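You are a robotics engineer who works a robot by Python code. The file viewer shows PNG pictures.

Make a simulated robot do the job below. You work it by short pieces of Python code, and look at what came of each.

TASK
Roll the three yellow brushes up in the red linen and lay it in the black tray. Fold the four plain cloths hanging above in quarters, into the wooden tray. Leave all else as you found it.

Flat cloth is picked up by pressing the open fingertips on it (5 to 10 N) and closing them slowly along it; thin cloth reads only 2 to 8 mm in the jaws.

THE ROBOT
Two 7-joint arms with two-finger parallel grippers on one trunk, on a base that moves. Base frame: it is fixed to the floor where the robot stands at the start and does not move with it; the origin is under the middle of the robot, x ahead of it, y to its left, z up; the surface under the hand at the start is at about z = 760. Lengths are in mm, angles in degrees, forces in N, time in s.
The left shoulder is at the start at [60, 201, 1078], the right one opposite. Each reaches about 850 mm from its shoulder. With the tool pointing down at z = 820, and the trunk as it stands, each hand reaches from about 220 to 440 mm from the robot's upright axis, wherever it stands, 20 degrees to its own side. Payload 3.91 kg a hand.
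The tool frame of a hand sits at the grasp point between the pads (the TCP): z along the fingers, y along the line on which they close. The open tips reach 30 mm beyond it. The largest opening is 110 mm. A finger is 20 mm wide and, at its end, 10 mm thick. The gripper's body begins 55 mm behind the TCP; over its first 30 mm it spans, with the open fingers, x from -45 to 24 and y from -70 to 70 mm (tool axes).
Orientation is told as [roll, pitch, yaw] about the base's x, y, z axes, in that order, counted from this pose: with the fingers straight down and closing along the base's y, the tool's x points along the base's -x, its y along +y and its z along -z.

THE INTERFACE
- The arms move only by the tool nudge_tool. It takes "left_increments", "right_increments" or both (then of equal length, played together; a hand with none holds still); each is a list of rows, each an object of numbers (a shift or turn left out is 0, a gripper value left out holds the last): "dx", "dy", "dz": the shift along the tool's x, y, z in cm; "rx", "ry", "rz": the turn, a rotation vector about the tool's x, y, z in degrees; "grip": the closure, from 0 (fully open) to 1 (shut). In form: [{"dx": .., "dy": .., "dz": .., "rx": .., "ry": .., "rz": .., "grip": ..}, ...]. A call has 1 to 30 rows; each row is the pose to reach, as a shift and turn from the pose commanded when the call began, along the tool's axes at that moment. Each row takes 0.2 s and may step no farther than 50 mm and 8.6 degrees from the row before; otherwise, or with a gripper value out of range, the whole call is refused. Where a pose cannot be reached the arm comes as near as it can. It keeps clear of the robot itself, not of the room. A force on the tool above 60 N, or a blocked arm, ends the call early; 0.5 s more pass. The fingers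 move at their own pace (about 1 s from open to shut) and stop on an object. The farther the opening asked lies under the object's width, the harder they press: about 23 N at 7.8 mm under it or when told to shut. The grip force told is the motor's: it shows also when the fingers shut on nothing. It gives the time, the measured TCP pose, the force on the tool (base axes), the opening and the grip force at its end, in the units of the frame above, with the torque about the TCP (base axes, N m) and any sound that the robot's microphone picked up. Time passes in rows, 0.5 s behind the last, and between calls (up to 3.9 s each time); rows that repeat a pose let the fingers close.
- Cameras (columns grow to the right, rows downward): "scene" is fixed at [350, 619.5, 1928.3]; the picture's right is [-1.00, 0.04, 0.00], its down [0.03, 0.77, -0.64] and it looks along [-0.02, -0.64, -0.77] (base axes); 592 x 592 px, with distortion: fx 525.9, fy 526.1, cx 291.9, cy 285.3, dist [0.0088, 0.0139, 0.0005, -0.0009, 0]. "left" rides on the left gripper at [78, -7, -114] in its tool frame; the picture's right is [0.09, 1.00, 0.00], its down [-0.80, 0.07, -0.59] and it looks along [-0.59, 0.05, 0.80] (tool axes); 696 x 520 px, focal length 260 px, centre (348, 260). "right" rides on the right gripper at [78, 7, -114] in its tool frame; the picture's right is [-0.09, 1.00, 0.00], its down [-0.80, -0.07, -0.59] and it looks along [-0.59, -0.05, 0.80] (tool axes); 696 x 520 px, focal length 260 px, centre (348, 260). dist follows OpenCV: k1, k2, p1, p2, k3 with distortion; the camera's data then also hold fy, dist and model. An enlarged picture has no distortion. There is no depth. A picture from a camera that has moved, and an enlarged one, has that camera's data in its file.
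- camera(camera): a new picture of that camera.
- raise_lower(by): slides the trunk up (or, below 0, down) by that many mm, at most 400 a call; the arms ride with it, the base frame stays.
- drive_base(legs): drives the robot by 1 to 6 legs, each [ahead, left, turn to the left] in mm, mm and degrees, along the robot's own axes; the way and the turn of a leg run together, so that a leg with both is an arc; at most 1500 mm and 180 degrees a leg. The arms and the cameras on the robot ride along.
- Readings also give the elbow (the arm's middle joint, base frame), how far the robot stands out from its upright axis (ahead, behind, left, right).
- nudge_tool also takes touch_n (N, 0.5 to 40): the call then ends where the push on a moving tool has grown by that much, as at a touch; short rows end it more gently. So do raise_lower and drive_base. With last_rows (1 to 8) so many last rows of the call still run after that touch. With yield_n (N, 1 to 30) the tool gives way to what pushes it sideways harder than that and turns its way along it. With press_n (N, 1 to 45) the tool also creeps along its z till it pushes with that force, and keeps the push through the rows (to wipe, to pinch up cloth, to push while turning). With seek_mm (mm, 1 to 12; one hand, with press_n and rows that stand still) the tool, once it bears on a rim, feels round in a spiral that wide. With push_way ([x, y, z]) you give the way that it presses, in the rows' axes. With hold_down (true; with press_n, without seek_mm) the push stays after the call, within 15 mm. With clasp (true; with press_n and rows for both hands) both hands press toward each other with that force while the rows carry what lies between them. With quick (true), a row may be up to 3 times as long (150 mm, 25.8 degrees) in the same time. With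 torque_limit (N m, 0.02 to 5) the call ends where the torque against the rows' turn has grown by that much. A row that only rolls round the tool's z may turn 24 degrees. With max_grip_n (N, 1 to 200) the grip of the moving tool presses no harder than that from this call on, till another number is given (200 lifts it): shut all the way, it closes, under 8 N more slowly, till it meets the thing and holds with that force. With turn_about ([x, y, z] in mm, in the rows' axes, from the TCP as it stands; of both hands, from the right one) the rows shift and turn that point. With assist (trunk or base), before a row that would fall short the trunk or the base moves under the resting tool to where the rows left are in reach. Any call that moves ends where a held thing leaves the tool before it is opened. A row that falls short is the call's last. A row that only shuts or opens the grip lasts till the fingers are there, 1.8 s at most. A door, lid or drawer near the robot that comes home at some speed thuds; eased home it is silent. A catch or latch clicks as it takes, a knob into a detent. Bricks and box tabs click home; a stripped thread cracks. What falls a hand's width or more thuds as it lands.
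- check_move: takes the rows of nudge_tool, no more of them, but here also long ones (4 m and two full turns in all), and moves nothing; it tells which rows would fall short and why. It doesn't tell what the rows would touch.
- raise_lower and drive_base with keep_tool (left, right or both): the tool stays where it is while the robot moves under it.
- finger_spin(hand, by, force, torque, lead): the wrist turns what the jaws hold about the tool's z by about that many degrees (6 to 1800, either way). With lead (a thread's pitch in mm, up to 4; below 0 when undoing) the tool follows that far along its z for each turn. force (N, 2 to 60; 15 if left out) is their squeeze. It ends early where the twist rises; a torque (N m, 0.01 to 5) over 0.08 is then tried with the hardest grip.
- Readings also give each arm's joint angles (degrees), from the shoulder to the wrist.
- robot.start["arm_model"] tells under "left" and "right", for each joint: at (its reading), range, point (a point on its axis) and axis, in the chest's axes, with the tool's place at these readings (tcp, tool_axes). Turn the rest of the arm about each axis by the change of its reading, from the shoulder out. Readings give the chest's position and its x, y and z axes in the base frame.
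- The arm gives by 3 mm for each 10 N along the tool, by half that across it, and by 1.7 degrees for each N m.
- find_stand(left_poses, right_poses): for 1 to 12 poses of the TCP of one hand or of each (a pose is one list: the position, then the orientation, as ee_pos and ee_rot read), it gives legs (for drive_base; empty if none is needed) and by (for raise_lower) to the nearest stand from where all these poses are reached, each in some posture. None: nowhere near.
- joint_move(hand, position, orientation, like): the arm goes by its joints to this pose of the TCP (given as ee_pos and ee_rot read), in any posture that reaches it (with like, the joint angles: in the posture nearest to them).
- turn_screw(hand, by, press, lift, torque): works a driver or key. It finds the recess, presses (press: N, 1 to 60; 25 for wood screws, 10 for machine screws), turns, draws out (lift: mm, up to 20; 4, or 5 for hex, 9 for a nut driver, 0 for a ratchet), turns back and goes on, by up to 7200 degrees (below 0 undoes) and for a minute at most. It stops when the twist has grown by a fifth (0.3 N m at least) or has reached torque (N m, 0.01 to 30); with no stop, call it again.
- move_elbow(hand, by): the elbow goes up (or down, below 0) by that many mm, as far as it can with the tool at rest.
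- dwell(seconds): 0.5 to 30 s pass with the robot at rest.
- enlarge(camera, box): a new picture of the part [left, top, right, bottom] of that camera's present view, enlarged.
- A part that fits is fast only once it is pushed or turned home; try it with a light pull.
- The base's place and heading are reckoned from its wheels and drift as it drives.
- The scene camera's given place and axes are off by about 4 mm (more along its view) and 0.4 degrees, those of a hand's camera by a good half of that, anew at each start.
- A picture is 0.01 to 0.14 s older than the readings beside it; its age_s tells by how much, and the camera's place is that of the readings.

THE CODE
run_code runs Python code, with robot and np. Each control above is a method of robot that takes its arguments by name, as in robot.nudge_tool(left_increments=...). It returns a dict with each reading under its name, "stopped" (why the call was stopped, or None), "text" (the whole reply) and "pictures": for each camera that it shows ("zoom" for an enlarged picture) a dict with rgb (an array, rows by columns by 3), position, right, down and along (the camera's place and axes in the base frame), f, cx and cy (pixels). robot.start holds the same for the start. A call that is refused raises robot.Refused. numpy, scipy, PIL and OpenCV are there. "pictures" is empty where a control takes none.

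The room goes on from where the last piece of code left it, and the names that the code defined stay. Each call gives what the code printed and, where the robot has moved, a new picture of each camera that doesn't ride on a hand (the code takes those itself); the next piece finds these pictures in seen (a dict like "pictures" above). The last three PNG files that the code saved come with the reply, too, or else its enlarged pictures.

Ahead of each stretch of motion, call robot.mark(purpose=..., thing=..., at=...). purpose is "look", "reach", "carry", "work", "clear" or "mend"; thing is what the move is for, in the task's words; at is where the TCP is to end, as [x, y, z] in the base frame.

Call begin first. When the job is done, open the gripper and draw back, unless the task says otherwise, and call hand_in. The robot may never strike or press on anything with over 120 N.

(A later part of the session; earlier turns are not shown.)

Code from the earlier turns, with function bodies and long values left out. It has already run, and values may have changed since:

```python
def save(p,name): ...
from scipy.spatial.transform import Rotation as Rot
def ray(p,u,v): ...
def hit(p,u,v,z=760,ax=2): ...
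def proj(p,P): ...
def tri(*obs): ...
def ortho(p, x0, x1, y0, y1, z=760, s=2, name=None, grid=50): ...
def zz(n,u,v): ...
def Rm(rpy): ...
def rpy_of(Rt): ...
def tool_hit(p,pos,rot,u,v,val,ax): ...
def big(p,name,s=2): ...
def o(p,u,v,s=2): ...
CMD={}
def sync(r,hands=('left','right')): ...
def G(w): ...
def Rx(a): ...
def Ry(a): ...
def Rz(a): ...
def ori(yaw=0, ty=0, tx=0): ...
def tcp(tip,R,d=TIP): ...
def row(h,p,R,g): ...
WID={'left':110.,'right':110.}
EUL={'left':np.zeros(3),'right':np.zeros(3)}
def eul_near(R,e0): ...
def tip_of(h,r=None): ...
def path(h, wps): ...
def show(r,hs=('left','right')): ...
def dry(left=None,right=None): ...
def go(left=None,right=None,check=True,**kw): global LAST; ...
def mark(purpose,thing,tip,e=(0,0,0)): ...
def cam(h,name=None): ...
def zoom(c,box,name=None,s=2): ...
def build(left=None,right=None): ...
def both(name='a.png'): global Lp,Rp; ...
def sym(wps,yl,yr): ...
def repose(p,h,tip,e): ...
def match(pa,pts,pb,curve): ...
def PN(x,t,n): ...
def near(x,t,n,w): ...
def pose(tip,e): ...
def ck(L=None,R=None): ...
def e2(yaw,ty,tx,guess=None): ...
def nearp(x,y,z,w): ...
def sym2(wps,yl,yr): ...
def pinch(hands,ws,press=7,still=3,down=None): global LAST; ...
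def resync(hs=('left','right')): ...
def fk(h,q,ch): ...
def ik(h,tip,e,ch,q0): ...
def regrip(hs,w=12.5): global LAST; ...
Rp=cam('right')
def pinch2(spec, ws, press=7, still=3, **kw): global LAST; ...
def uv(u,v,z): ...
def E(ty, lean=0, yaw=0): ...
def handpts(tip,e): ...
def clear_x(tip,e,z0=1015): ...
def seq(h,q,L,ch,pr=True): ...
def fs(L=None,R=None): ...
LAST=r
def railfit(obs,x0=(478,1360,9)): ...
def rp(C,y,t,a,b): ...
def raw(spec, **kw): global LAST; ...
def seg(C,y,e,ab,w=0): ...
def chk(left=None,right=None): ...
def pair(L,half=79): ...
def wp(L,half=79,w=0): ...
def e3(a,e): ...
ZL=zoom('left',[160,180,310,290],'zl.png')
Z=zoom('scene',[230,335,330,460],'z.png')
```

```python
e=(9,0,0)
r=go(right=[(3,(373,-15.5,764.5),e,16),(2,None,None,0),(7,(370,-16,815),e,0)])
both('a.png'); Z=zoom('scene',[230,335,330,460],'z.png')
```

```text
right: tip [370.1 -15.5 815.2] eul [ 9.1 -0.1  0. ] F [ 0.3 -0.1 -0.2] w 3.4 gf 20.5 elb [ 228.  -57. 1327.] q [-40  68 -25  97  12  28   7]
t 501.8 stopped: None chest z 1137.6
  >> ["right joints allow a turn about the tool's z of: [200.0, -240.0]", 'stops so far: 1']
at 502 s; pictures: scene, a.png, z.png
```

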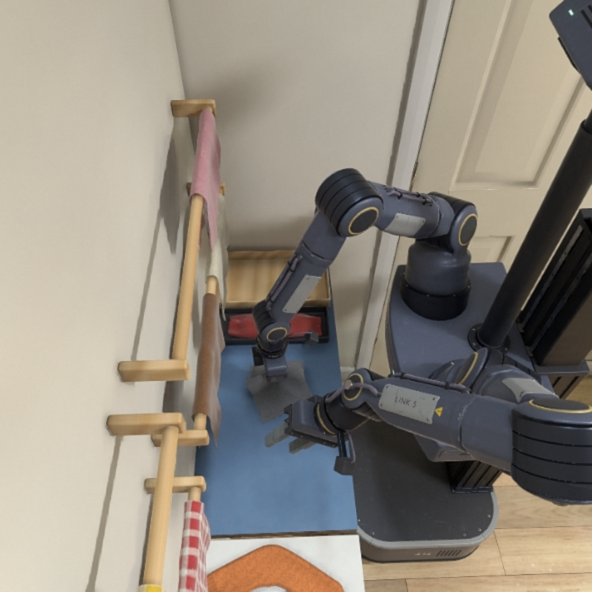

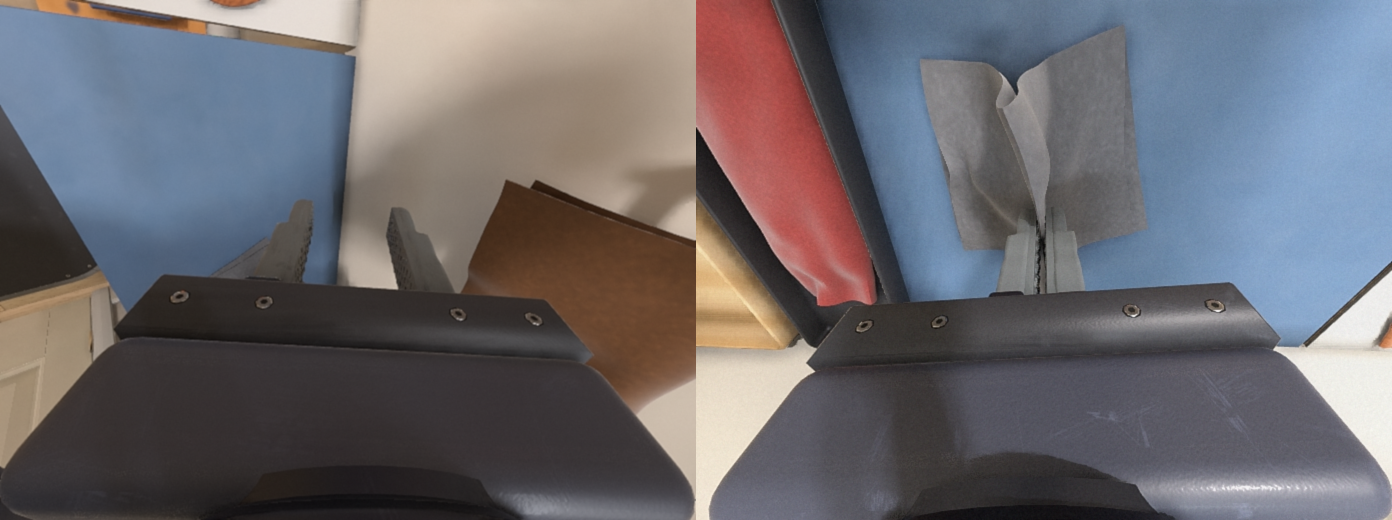

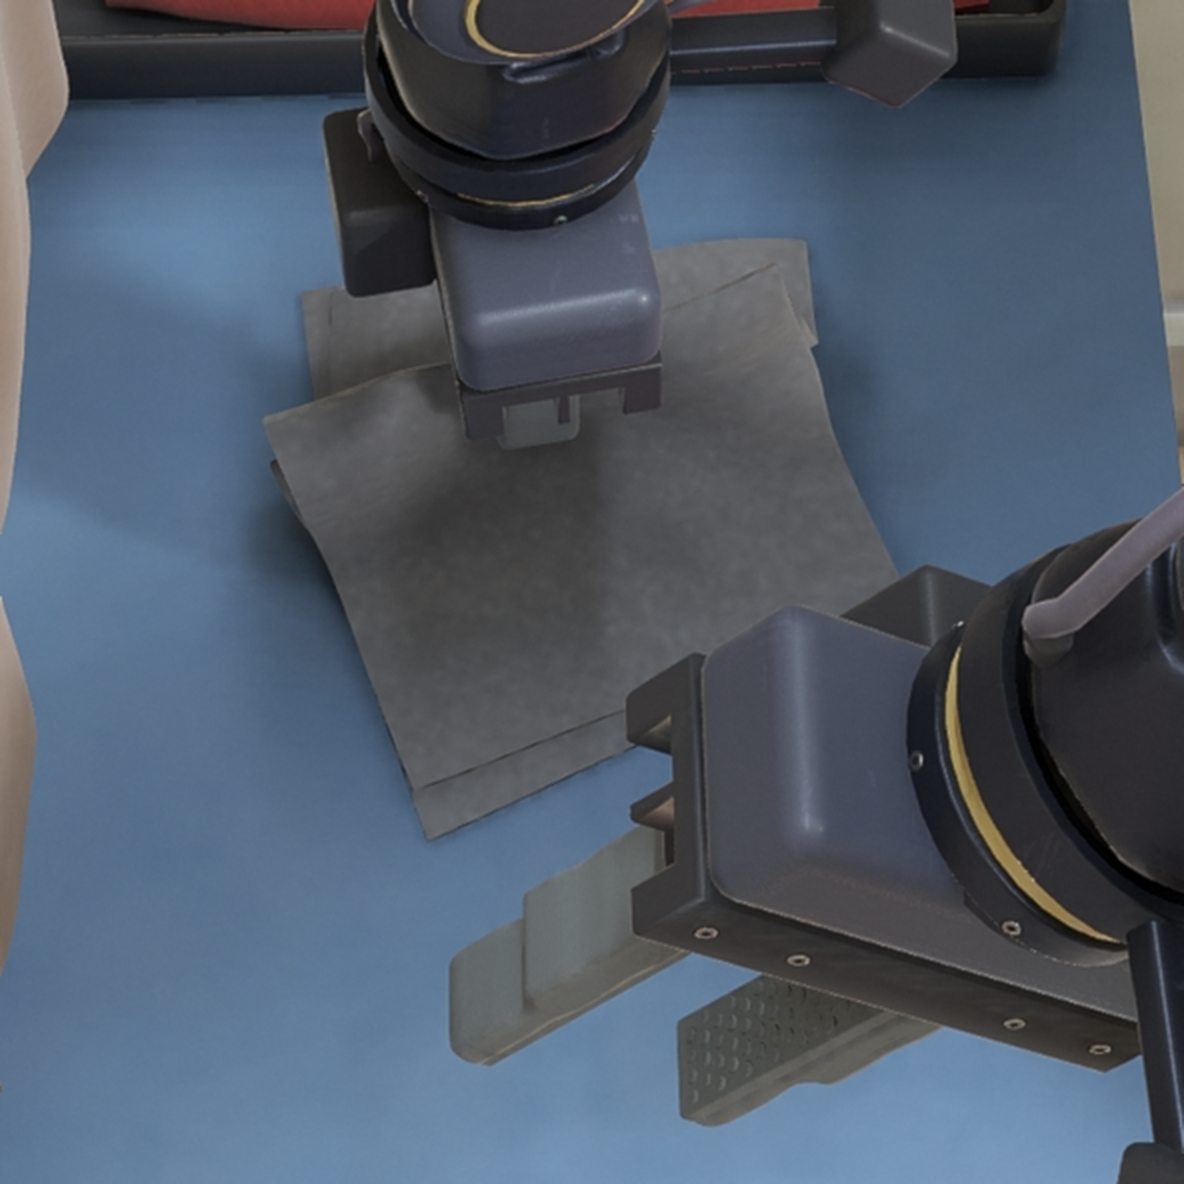

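```python
mark('carry','grey cloth',(405,-364,778),(-90,-42,-6))
r=go(right=[(6,(360,-25,905),(0,-3,0),0),(9,(370,-180,925),(-50,-12,-5),0),(8,(430,-320,915),(-90,-20,-8),0)])
both('a.png'); Z=zoom('scene',[205,215,345,355],'z.png')
```

```text
right: tip [ 429.9 -320.5  915.3] eul [-90.1 -20.4  -8. ] F [ 0.6  0.4 -0.3] w 3.4 gf 20.7 elb [ 203. -210. 1399.] q [-21  43 -45 111  36  10  42]
t 507.0 stopped: None chest z 1137.6
  >> ["right joints allow a turn about the tool's z of: [160.0, -310.0]", 'stops so far: 1']
at 507 s; pictures: scene, a.png, z.png
```

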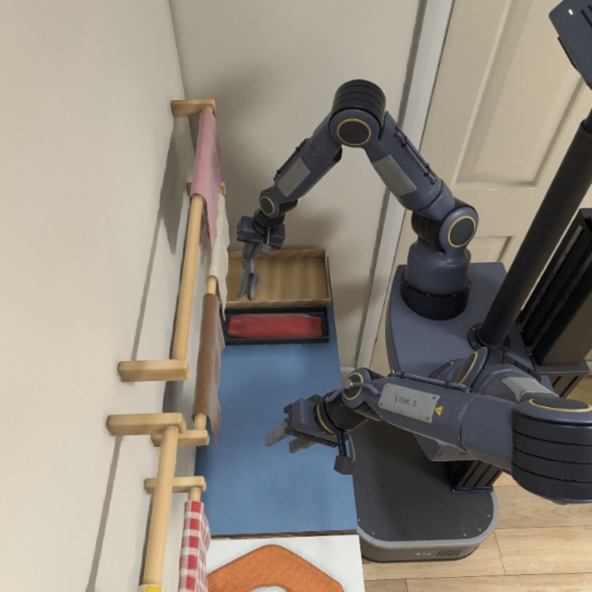

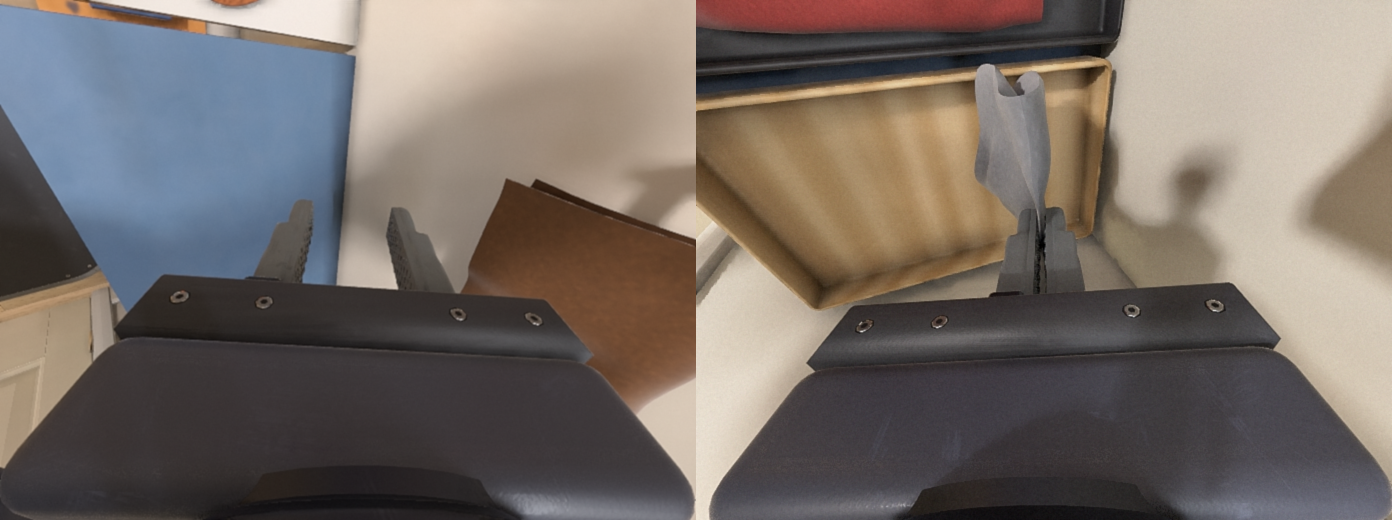

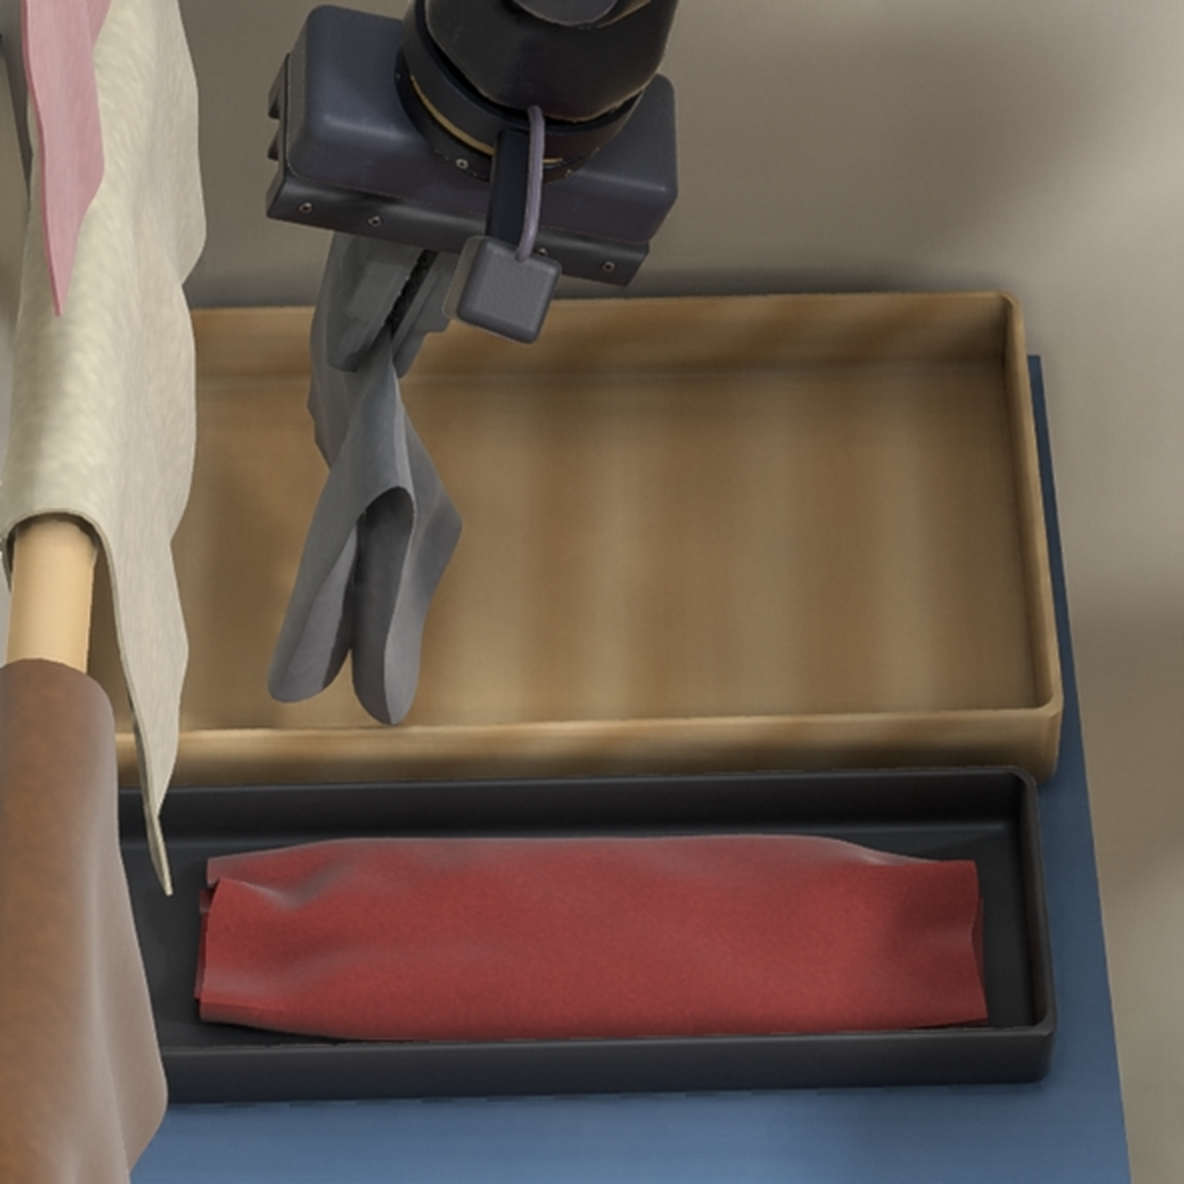

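```python
print(tri(o(Z,400,487),(Rp,314,96)),tri(o(Z,392,722),(Rp,292,65)),tri(o(Z,285,701),(Rp,334,72)),tri(o(Z,461,525),(Rp,280,178)))
print('rim',tri(o(Z,1005,295),(Rp,120,308)),[hit(*o(Z,u,v),792).round() for u,v in [(1040,708),(300,730),(1005,297),(300,306)]],hit(Rp,408,64,792),hit(Rp,388,232,792))
ZR=zoom('right',[230,40,430,240],'zr.png')
```

```text
(array([ 414.2, -246.5,  937.9]), [2.4, 2.4]) (array([ 426.7, -249.9,  823.5]), [1.1, 1.1]) (array([ 458. , -256.9,  825.3]), [1.6, 1.6]) (array([ 402.7, -320. ,  835.7]), [0.8, 0.8])
rim (array([ 217.1, -437. ,  808.7]), [3.2, 3.2]) [array([ 217., -272.,  792.]), array([ 458., -272.,  792.]), array([ 215., -456.,  792.]), array([ 462., -461.,  792.])] [ 536.1 -261.6  792. ] [ 530.1 -445.9  792. ]
at 507 s; pictures: zr.png
```

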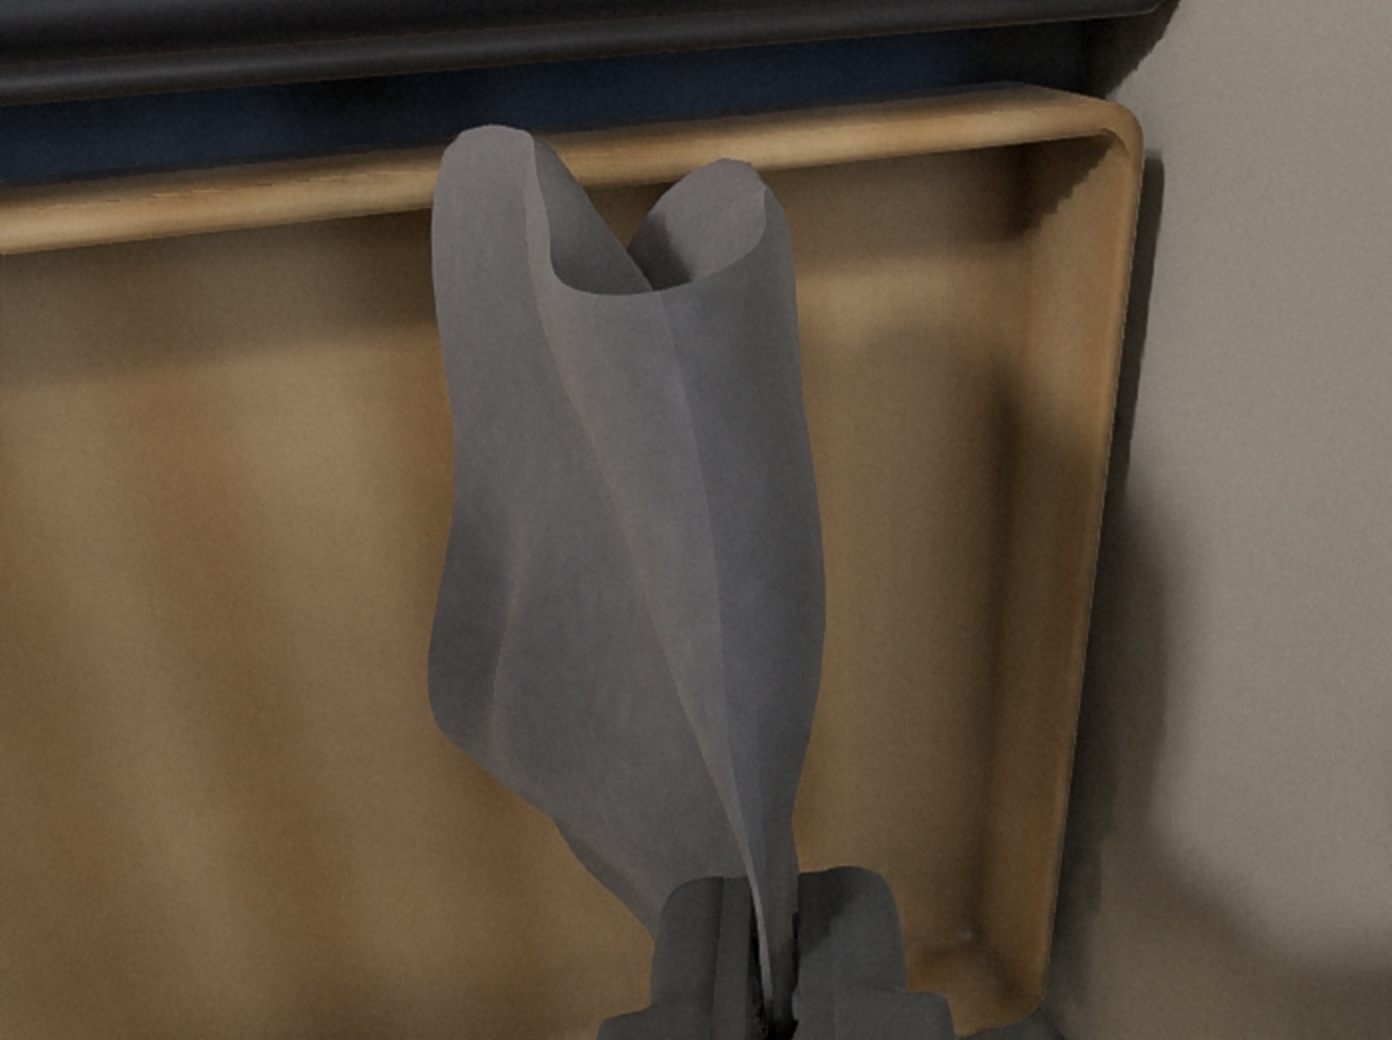

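```python
W=[(5,(494,-367,892),(-90,-26,-8),0),(3,(490,-367,862),(-90,-28,-8),0),(5,(450,-367,815),(-90,-35,-7),0),(4,(420,-367,786),(-90,-42,-6),0),(3,(410,-367,777),(-90,-45,-5),0)]
r=go(right=W)
both('a.png'); Z=zoom('scene',[205,225,335,335],'z.png')
```

```text
right: tip [ 459.2 -365.5  824.2] eul [-90.  -33.3  -7.3] F [ 0.7  0.3 -0.2] w 3.4 gf 20.5 elb [ 209. -400. 1302.] q [ 30  49   5 107  23 -20  28]
t 510.6 stopped: stopped in row 14 (right hand): the arm was blocked (forearm on something outside); the commanded pose is now the measured one chest z 1137.5
  >> ["right joints allow a turn about the tool's z of: [250.0, -350.0]", 'the right forearm leant on something, up to 32 N', 'stops so far: 2', 'stopped in row 14 (right hand): the arm was blocked (forearm on something outside); the commanded pose is now the measured one']
at 511 s; pictures: scene, a.png, z.png
```

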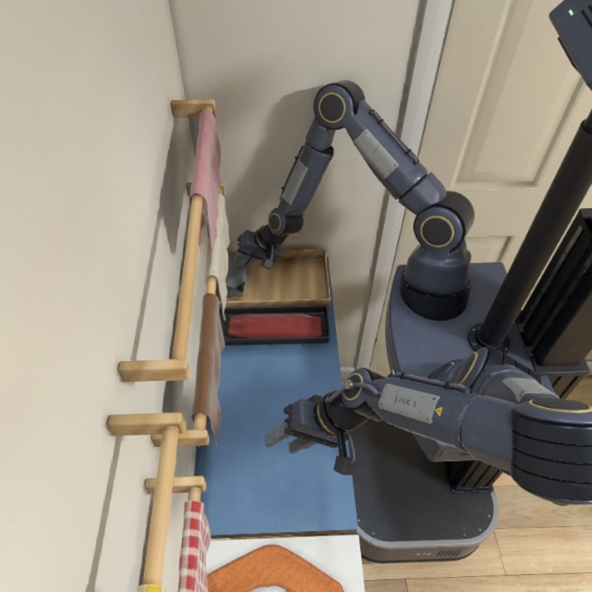

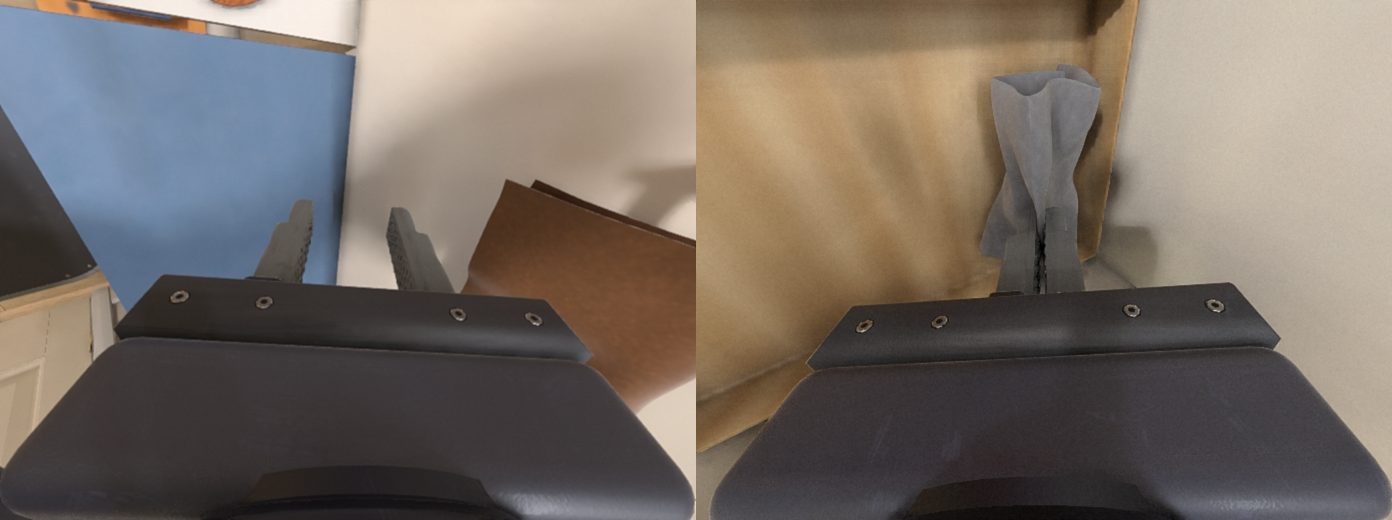

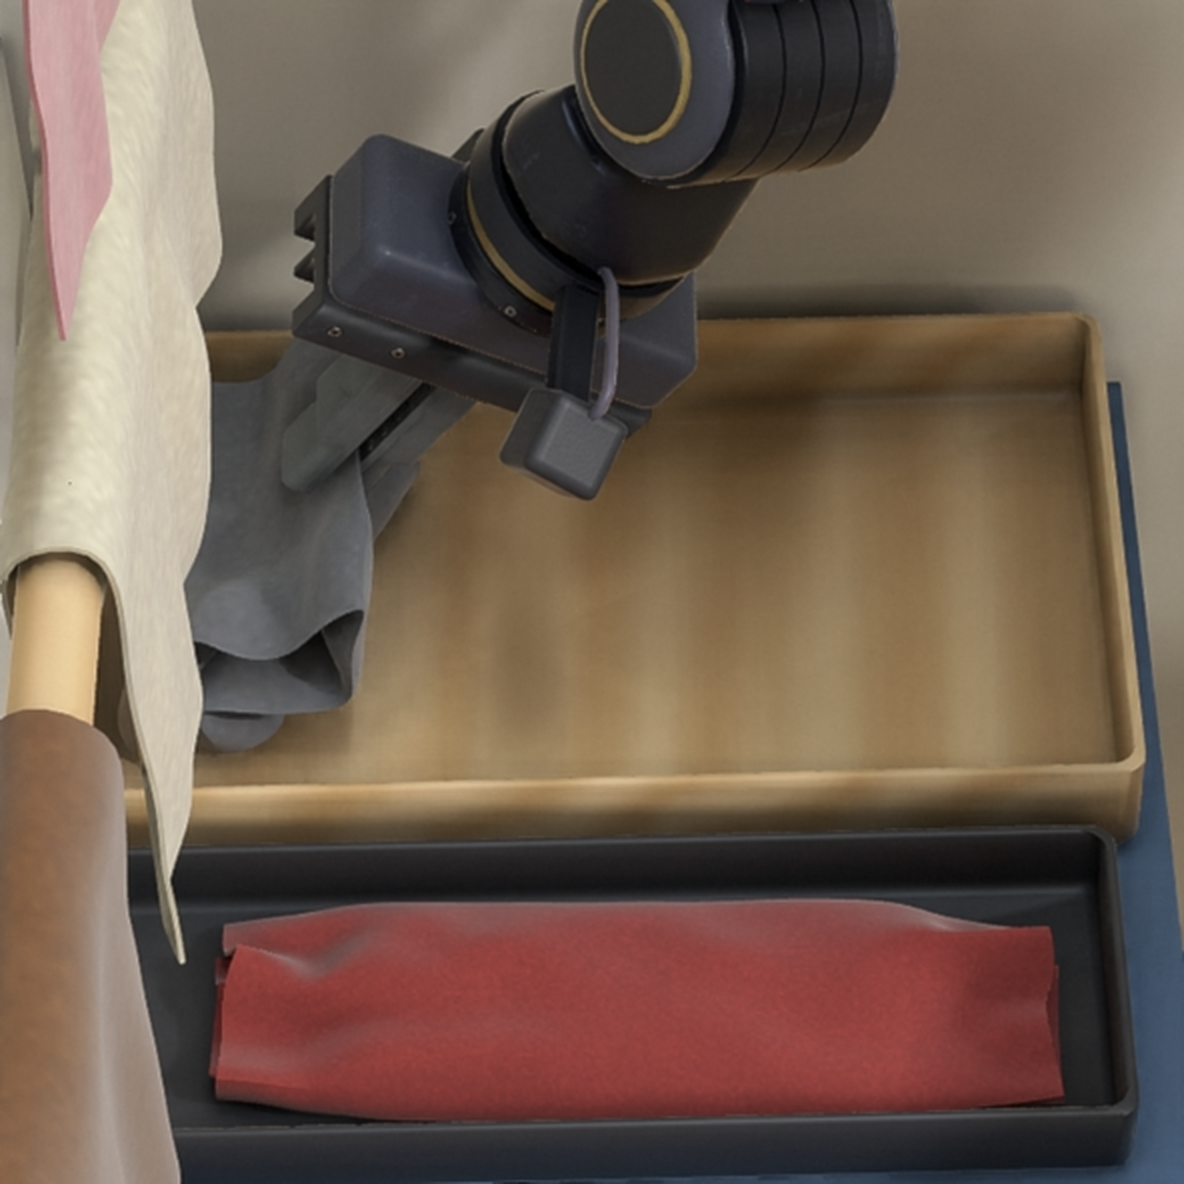

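```python
def emul(h,q0,P,ch,wts=None):
    q=np.array(q0,float); out=[]
    W=np.ones(7) if wts is None else np.array(wts,float)
    for v in P:
        R=ori(*v[3:6]); T_=tcp(v[:3],R)
        for it in range(4):
            p,Rr,pts=fk(h,q,ch); err=np.r_[T_-p,Rot.from_matrix(R@Rr.T).as_rotvec()*200]
            J=np.zeros((6,7))
            for i in range(7):
                dq=q.copy(); dq[i]+=0.05; p2,R2,_=fk(h,dq,ch); J[:,i]=np.r_[p2-p,Rot.from_matrix(R2@Rr.T).as_rotvec()*200]/0.05
            Jw=J*W; q=q+W*(Jw.T@np.linalg.solve(Jw@Jw.T+1e-4*np.eye(6),err))
        out.append((q.copy(),fk(h,q,ch)[2][3]))
    return out
def interp(pts,n=8):
    return np.vstack([np.linspace(np.r_[a[0],a[1]],np.r_[b[0],b[1]],n+1)[1:] for a,b in zip(pts[:-1],pts[1:])])
ch=np.array(LAST['chest position'])
P=interp([((430,-320,915),(-90,-20,-8)),((494,-367,892),(-90,-26,-8)),((490,-367,862),(-90,-28,-8)),((459,-365.5,824),(-90,-33.3,-7.3))])
for q,e in emul('right',[-21,43,-45,111,36,10,42],P,ch)[7::8]: print(q.round(),e.round())
P=interp([((370,-15.5,815),(9,0,0)),((360,-25,905),(0,-3,0)),((370,-180,925),(-50,-12,-5)),((430,-320,915),(-90,-20,-8))])
for q,e in emul('right',[-40,68,-25,97,12,28,7],P,ch)[7::8]: print(q.round(),e.round())
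print(LAST['right_joint angles'])
```

```text
[ -4.  47. -32.  98.  37.   8.  35.] [ 234. -267. 1362.]
[  6.  48. -21. 100.  35.  -1.  32.] [ 237. -306. 1343.]
[ 28.  49.   2. 107.  21. -19.  32.] [ 214. -392. 1304.]
[-49.  55. -33. 104.  13.  33.  16.] [ 170.  -71. 1392.]
[-47.  47. -51. 118.  24.  20.  35.] [ 158. -109. 1415.]
[-22.  44. -47. 111.  38.  12.  41.] [ 206. -204. 1397.]
[30.3, 49.0, 4.7, 107.4, 23.1, -20.0, 28.1]
at 511 s; pictures: none, as the robot has not moved
```

```python
def selfmo(h,q0,ch,sgn,n=60,step=2.0):
    q=np.array(q0,float); p0,R0_,_=fk(h,q,ch); out=[]; prev=None
    for k in range(n):
        p,Rr,pts=fk(h,q,ch); J=np.zeros((6,7))
        for i in range(7):
            dq=q.copy(); dq[i]+=0.05; p2,R2,_=fk(h,dq,ch); J[:,i]=np.r_[p2-p,Rot.from_matrix(R2@Rr.T).as_rotvec()*200]/0.05
        nv=np.linalg.svd(J)[2][-1]
        if prev is None:
            if np.sign(fk(h,q+nv,ch)[2][3][1]-pts[3][1])!=sgn: nv=-nv
        elif nv@prev<0: nv=-nv
        prev=nv; err=np.r_[p0-p,Rot.from_matrix(R0_@Rr.T).as_rotvec()*200]
        q=q+nv*step+np.linalg.pinv(J)@err; out.append((q.copy(),fk(h,q,ch)[2][3]))
    return out
q0=np.array(LAST['right_joint angles'])
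SM=selfmo('right',q0,ch,+1,n=60,step=3)
Prest=interp([((459,-365.5,824),(-90,-33.3,-7.3)),((420,-367,786),(-90,-42,-6)),((405,-367,777),(-90,-45,-5)),((385,-367,800),(-90,-45,-5))],5)
Pre=interp([((459,-365.5,824),(-90,-33.3,-7.3)),((494,-367,892),(-90,-26,-8)),((490,-367,862),(-90,-28,-8)),((450,-367,815),(-90,-35,-7)),((405,-367,777),(-90,-45,-5))],5)
for q,e in SM[4::7]:
    a=emul('right',q,Prest,ch); b=emul('right',q,Pre,ch)
    print(q.round(),e.round(),'rest min y',round(min(x[1][1] for x in a)),'relay min y',round(min(x[1][1] for x in b)),b[-1][0].round())
ZR=zoom('right',[230,50,470,290],'zr.png')
```

```text
[ 26.  49.  -1. 107.  16. -19.  39.] [ 219. -382. 1309.] rest min y -474 relay min y -481 [ 53.  60.  16. 115. -12. -40.  41.]
[ 20.  49.  -9. 107.   4. -18.  54.] [ 230. -360. 1315.] rest min y -443 relay min y -448 [ 43.  58.   4. 115. -17. -43.  55.]
[ 14.  50. -16. 107.  -7. -18.  69.] [ 241. -337. 1319.] rest min y -406 relay min y -407 [ 32.  59.  -9. 115. -22. -46.  69.]
[  9.  52. -23. 107. -18. -19.  84.] [ 251. -312. 1321.] rest min y -363 relay min y -360 [ 22.  61. -21. 115. -24. -50.  82.]
[  3.  54. -31. 107. -29. -21.  99.] [ 262. -284. 1320.] rest min y -316 relay min y -309 [ 11.  66. -33. 115. -26. -55.  94.]
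[ -3.  58. -39. 107. -38. -25. 114.] [ 274. -249. 1313.] rest min y -268 relay min y -327 [  2.  73. -45. 115. -26. -60. 107.]
[-10.  63. -49. 107. -44. -31. 128.] [ 287. -206. 1299.] rest min y -221 relay min y -354 [ -2.  77. -50. 115. -26. -63. 114.]
[-16.  71. -60. 107. -48. -38. 140.] [ 297. -157. 1271.] rest min y -175 relay min y -200 [ -5.  81. -54. 115. -25. -65. 119.]
at 511 s; pictures: zr.png
```

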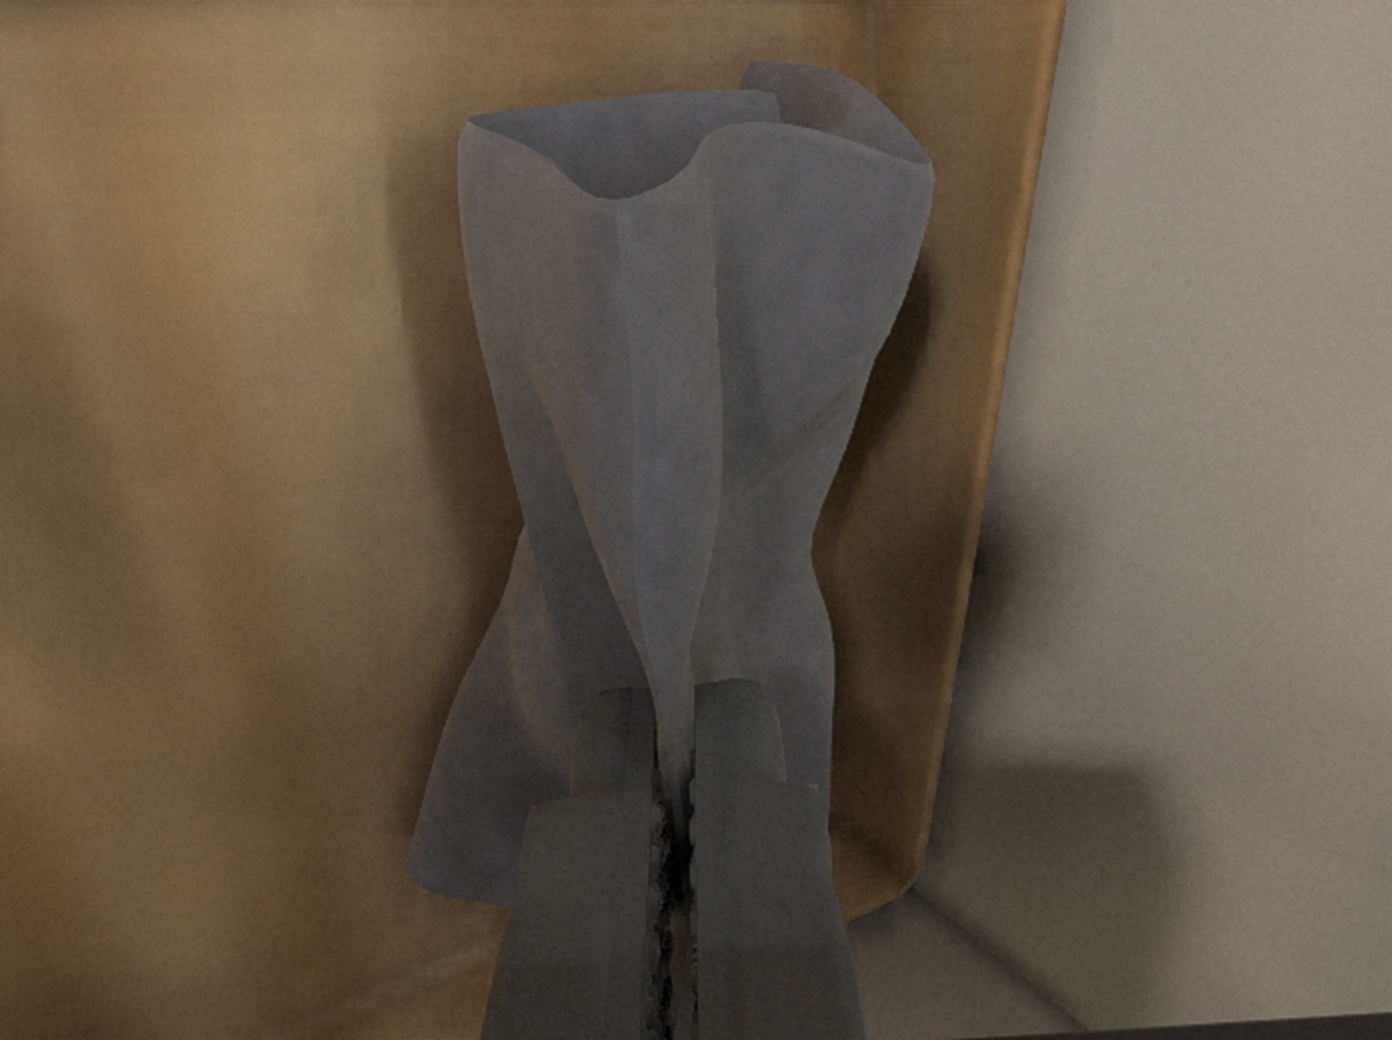

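```python
top=max(SM,key=lambda a:a[1][2]); print('top',top[0].round(),top[1].round())
def test(q,pts,ch,h='right',n=5):
    a=emul(h,q,interp(pts,n),ch); E_=np.array([x[1] for x in a]); Q=np.array([x[0] for x in a])
    return 'elb y %d..%d x<=%d z>=%d'%(E_[:,1].min(),E_[:,1].max(),E_[:,0].max(),E_[:,2].min()),'qend',Q[-1].round().astype(int),'q5',Q[:,4].min().round(),Q[:,4].max().round(),'maxstep',np.abs(np.diff(Q,axis=0)).max().round()
for tx in (-6,-12,-18):
  for te in (-35,-45):
    pts=[((459,-365.5,824),(-90,-33.3,-7.3)),((480,-367,880),(-90,-33,tx)),((510,-367,888),(-90,-33,tx)),((468,-367,868),(-90,-35,tx)),((428,-367,835),(-90,te*.9,tx)),((380,-367,778),(-90,te,tx)),((362,-367,800),(-90,te,tx))]
    print(tx,te,'now',test(q0,pts,ch)[0],'| top',test(top[0],pts,ch))
```

```text
top [  8.  52. -24. 107. -20. -19.  86.] [ 253. -309. 1321.]
-6 -35 now elb y -467..-333 x<=218 z>=1247 | top ('elb y -341..-310 x<=263 z>=1280', 'qend', array([ 16,  53, -26, 122, -23, -39,  82]), 'q5', np.float64(-23.0), np.float64(-20.0), 'maxstep', np.float64(4.0))
-6 -45 now elb y -500..-333 x<=218 z>=1205 | top ('elb y -363..-310 x<=265 z>=1250', 'qend', array([ 22,  58, -24, 124, -26, -56,  80]), 'q5', np.float64(-26.0), np.float64(-20.0), 'maxstep', np.float64(4.0))
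-12 -35 now elb y -440..-312 x<=227 z>=1254 | top ('elb y -301..-270 x<=286 z>=1273', 'qend', array([  6,  58, -33, 124, -16, -44,  82]), 'q5', np.float64(-19.0), np.float64(-14.0), 'maxstep', np.float64(4.0))
-12 -45 now elb y -473..-312 x<=227 z>=1217 | top ('elb y -316..-270 x<=291 z>=1242', 'qend', array([ 13,  63, -32, 125, -19, -62,  80]), 'q5', np.float64(-19.0), np.float64(-15.0), 'maxstep', np.float64(4.0))
-18 -35 now elb y -410..-297 x<=234 z>=1256 | top ('elb y -292..-223 x<=302 z>=1260', 'qend', array([ -2,  64, -39, 125,  -8, -47,  82]), 'q5', np.float64(-17.0), np.float64(-6.0), 'maxstep', np.float64(4.0))
-18 -45 now elb y -442..-297 x<=234 z>=1222 | top ('elb y -292..-223 x<=308 z>=1228', 'qend', array([  4,  68, -37, 126, -11, -65,  81]), 'q5', np.float64(-17.0), np.float64(-8.0), 'maxstep', np.float64(5.0))
at 511 s; pictures: none, as the robot has not moved
```

```python
mark('mend','grey cloth',(505,-367,892),(-90,-33,-10))
r=robot.move_elbow(hand='right',by=20); LAST=r; show(r,('right',)); resync(('right',))
EUL['right']=np.array([-90,-33.3,-7.3]); WID['right']=0; CMD['right'][2]=1.0
q0=np.array(LAST['right_joint angles'])
print(test(q0,[((459,-365.5,824),(-90,-33.3,-7.3)),((480,-367,885),(-90,-33,-10)),((506,-367,892),(-90,-33,-11)),((468,-367,868),(-90,-35,-11)),((428,-367,835),(-90,-40,-11)),((380,-367,778),(-90,-45,-11)),((362,-367,800),(-90,-45,-11))],ch))
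```

```text
right: tip [ 459.3 -366.6  824.1] eul [-90.  -33.3  -7.2] F [0.5 0.7 0.1] w 3.4 gf 20.8 elb [ 235. -351. 1317.] q [ 17  50 -12 107  -1 -18  61]
t 511.7 stopped: None chest z 1138.2
  >> ['the right forearm leant on something, up to 10 N', 'stops so far: 2']
('elb y -399..-291 x<=243 z>=1245', 'qend', array([ 30,  56, -13, 125, -17, -56,  62]), 'q5', np.float64(-17.0), np.float64(7.0), 'maxstep', np.float64(4.0))
at 512 s; pictures: scene
```

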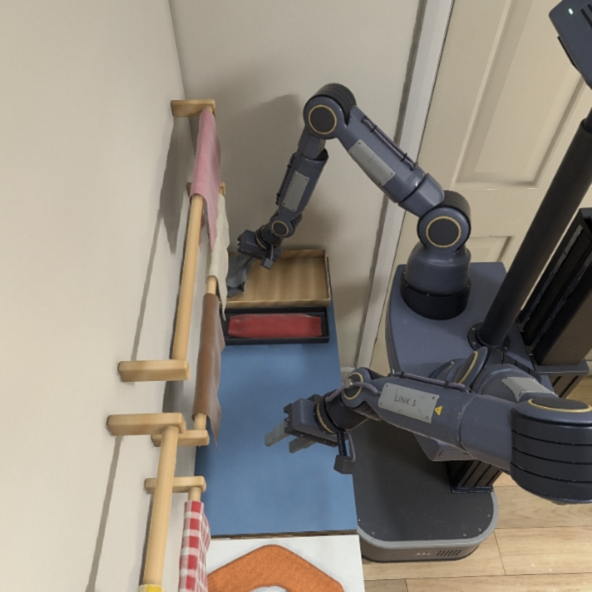

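```python
for tx in (-14,-18,-22):
  for te in (-33,-38,-45):
    pts=[((459,-365.5,824),(-90,-33.3,-7.3)),((480,-367,885),(-90,-31,tx*.7)),((506,-367,892),(-90,-31,tx*.7)),((468,-367,868),(-90,-32,tx*.8)),((428,-367,835),(-90,(te-32)/2,tx*.9)),((380,-367,778),(-90,te,tx)),((366,-367,800),(-90,te,tx))]
    print(tx,te,test(q0,pts,ch))
```

```text
-14 -33 ('elb y -341..-290 x<=263 z>=1280', 'qend', array([ 16,  53, -19, 123,  -2, -39,  60]), 'q5', np.float64(-2.0), np.float64(7.0), 'maxstep', np.float64(3.0))
-14 -38 ('elb y -359..-290 x<=260 z>=1266', 'qend', array([ 20,  55, -17, 124,  -7, -47,  61]), 'q5', np.float64(-7.0), np.float64(7.0), 'maxstep', np.float64(4.0))
-14 -45 ('elb y -381..-290 x<=256 z>=1243', 'qend', array([ 26,  58, -15, 125, -14, -58,  61]), 'q5', np.float64(-14.0), np.float64(7.0), 'maxstep', np.float64(5.0))
-18 -33 ('elb y -336..-271 x<=277 z>=1276', 'qend', array([ 10,  56, -23, 124,   2, -42,  61]), 'q5', np.float64(1.0), np.float64(10.0), 'maxstep', np.float64(4.0))
-18 -38 ('elb y -336..-271 x<=276 z>=1262', 'qend', array([ 14,  58, -22, 125,  -3, -50,  61]), 'q5', np.float64(-3.0), np.float64(10.0), 'maxstep', np.float64(4.0))
-18 -45 ('elb y -353..-271 x<=275 z>=1240', 'qend', array([ 20,  60, -20, 125,  -9, -62,  62]), 'q5', np.float64(-9.0), np.float64(10.0), 'maxstep', np.float64(5.0))
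-22 -33 ('elb y -332..-251 x<=290 z>=1270', 'qend', array([  5,  59, -27, 124,   6, -45,  61]), 'q5', np.float64(2.0), np.float64(13.0), 'maxstep', np.float64(5.0))
-22 -38 ('elb y -332..-251 x<=290 z>=1256', 'qend', array([  9,  61, -26, 125,   2, -53,  62]), 'q5', np.float64(2.0), np.float64(13.0), 'maxstep', np.float64(5.0))
-22 -45 ('elb y -332..-251 x<=290 z>=1234', 'qend', array([ 14,  63, -24, 126,  -5, -65,  63]), 'q5', np.float64(-5.0), np.float64(13.0), 'maxstep', np.float64(5.0))
at 512 s; pictures: none, as the robot has not moved
```

```python
r=go(right=[(5,(478,-368,888),(-90,-31,-10),0),(4,(503,-368,893),(-90,-31,-11),0)])
both('a.png'); ZR=zoom('right',[220,40,470,290],'zr.png'); Z=zoom('scene',[195,225,325,335],'z.png')
```

```text
right: tip [ 502.6 -368.3  893.7] eul [-89.9 -31.  -11.2] F [ 0.6  0.6 -0.3] w 3.4 gf 20.8 elb [ 229. -283. 1362.] q [  0  45 -26 101   9  -3  60]
t 514.2 stopped: None chest z 1138.1
  >> ["right joints allow a turn about the tool's z of: [200.0, -360.0]", 'stops so far: 2']
at 516 s; pictures: scene, a.png, zr.png, z.png
```

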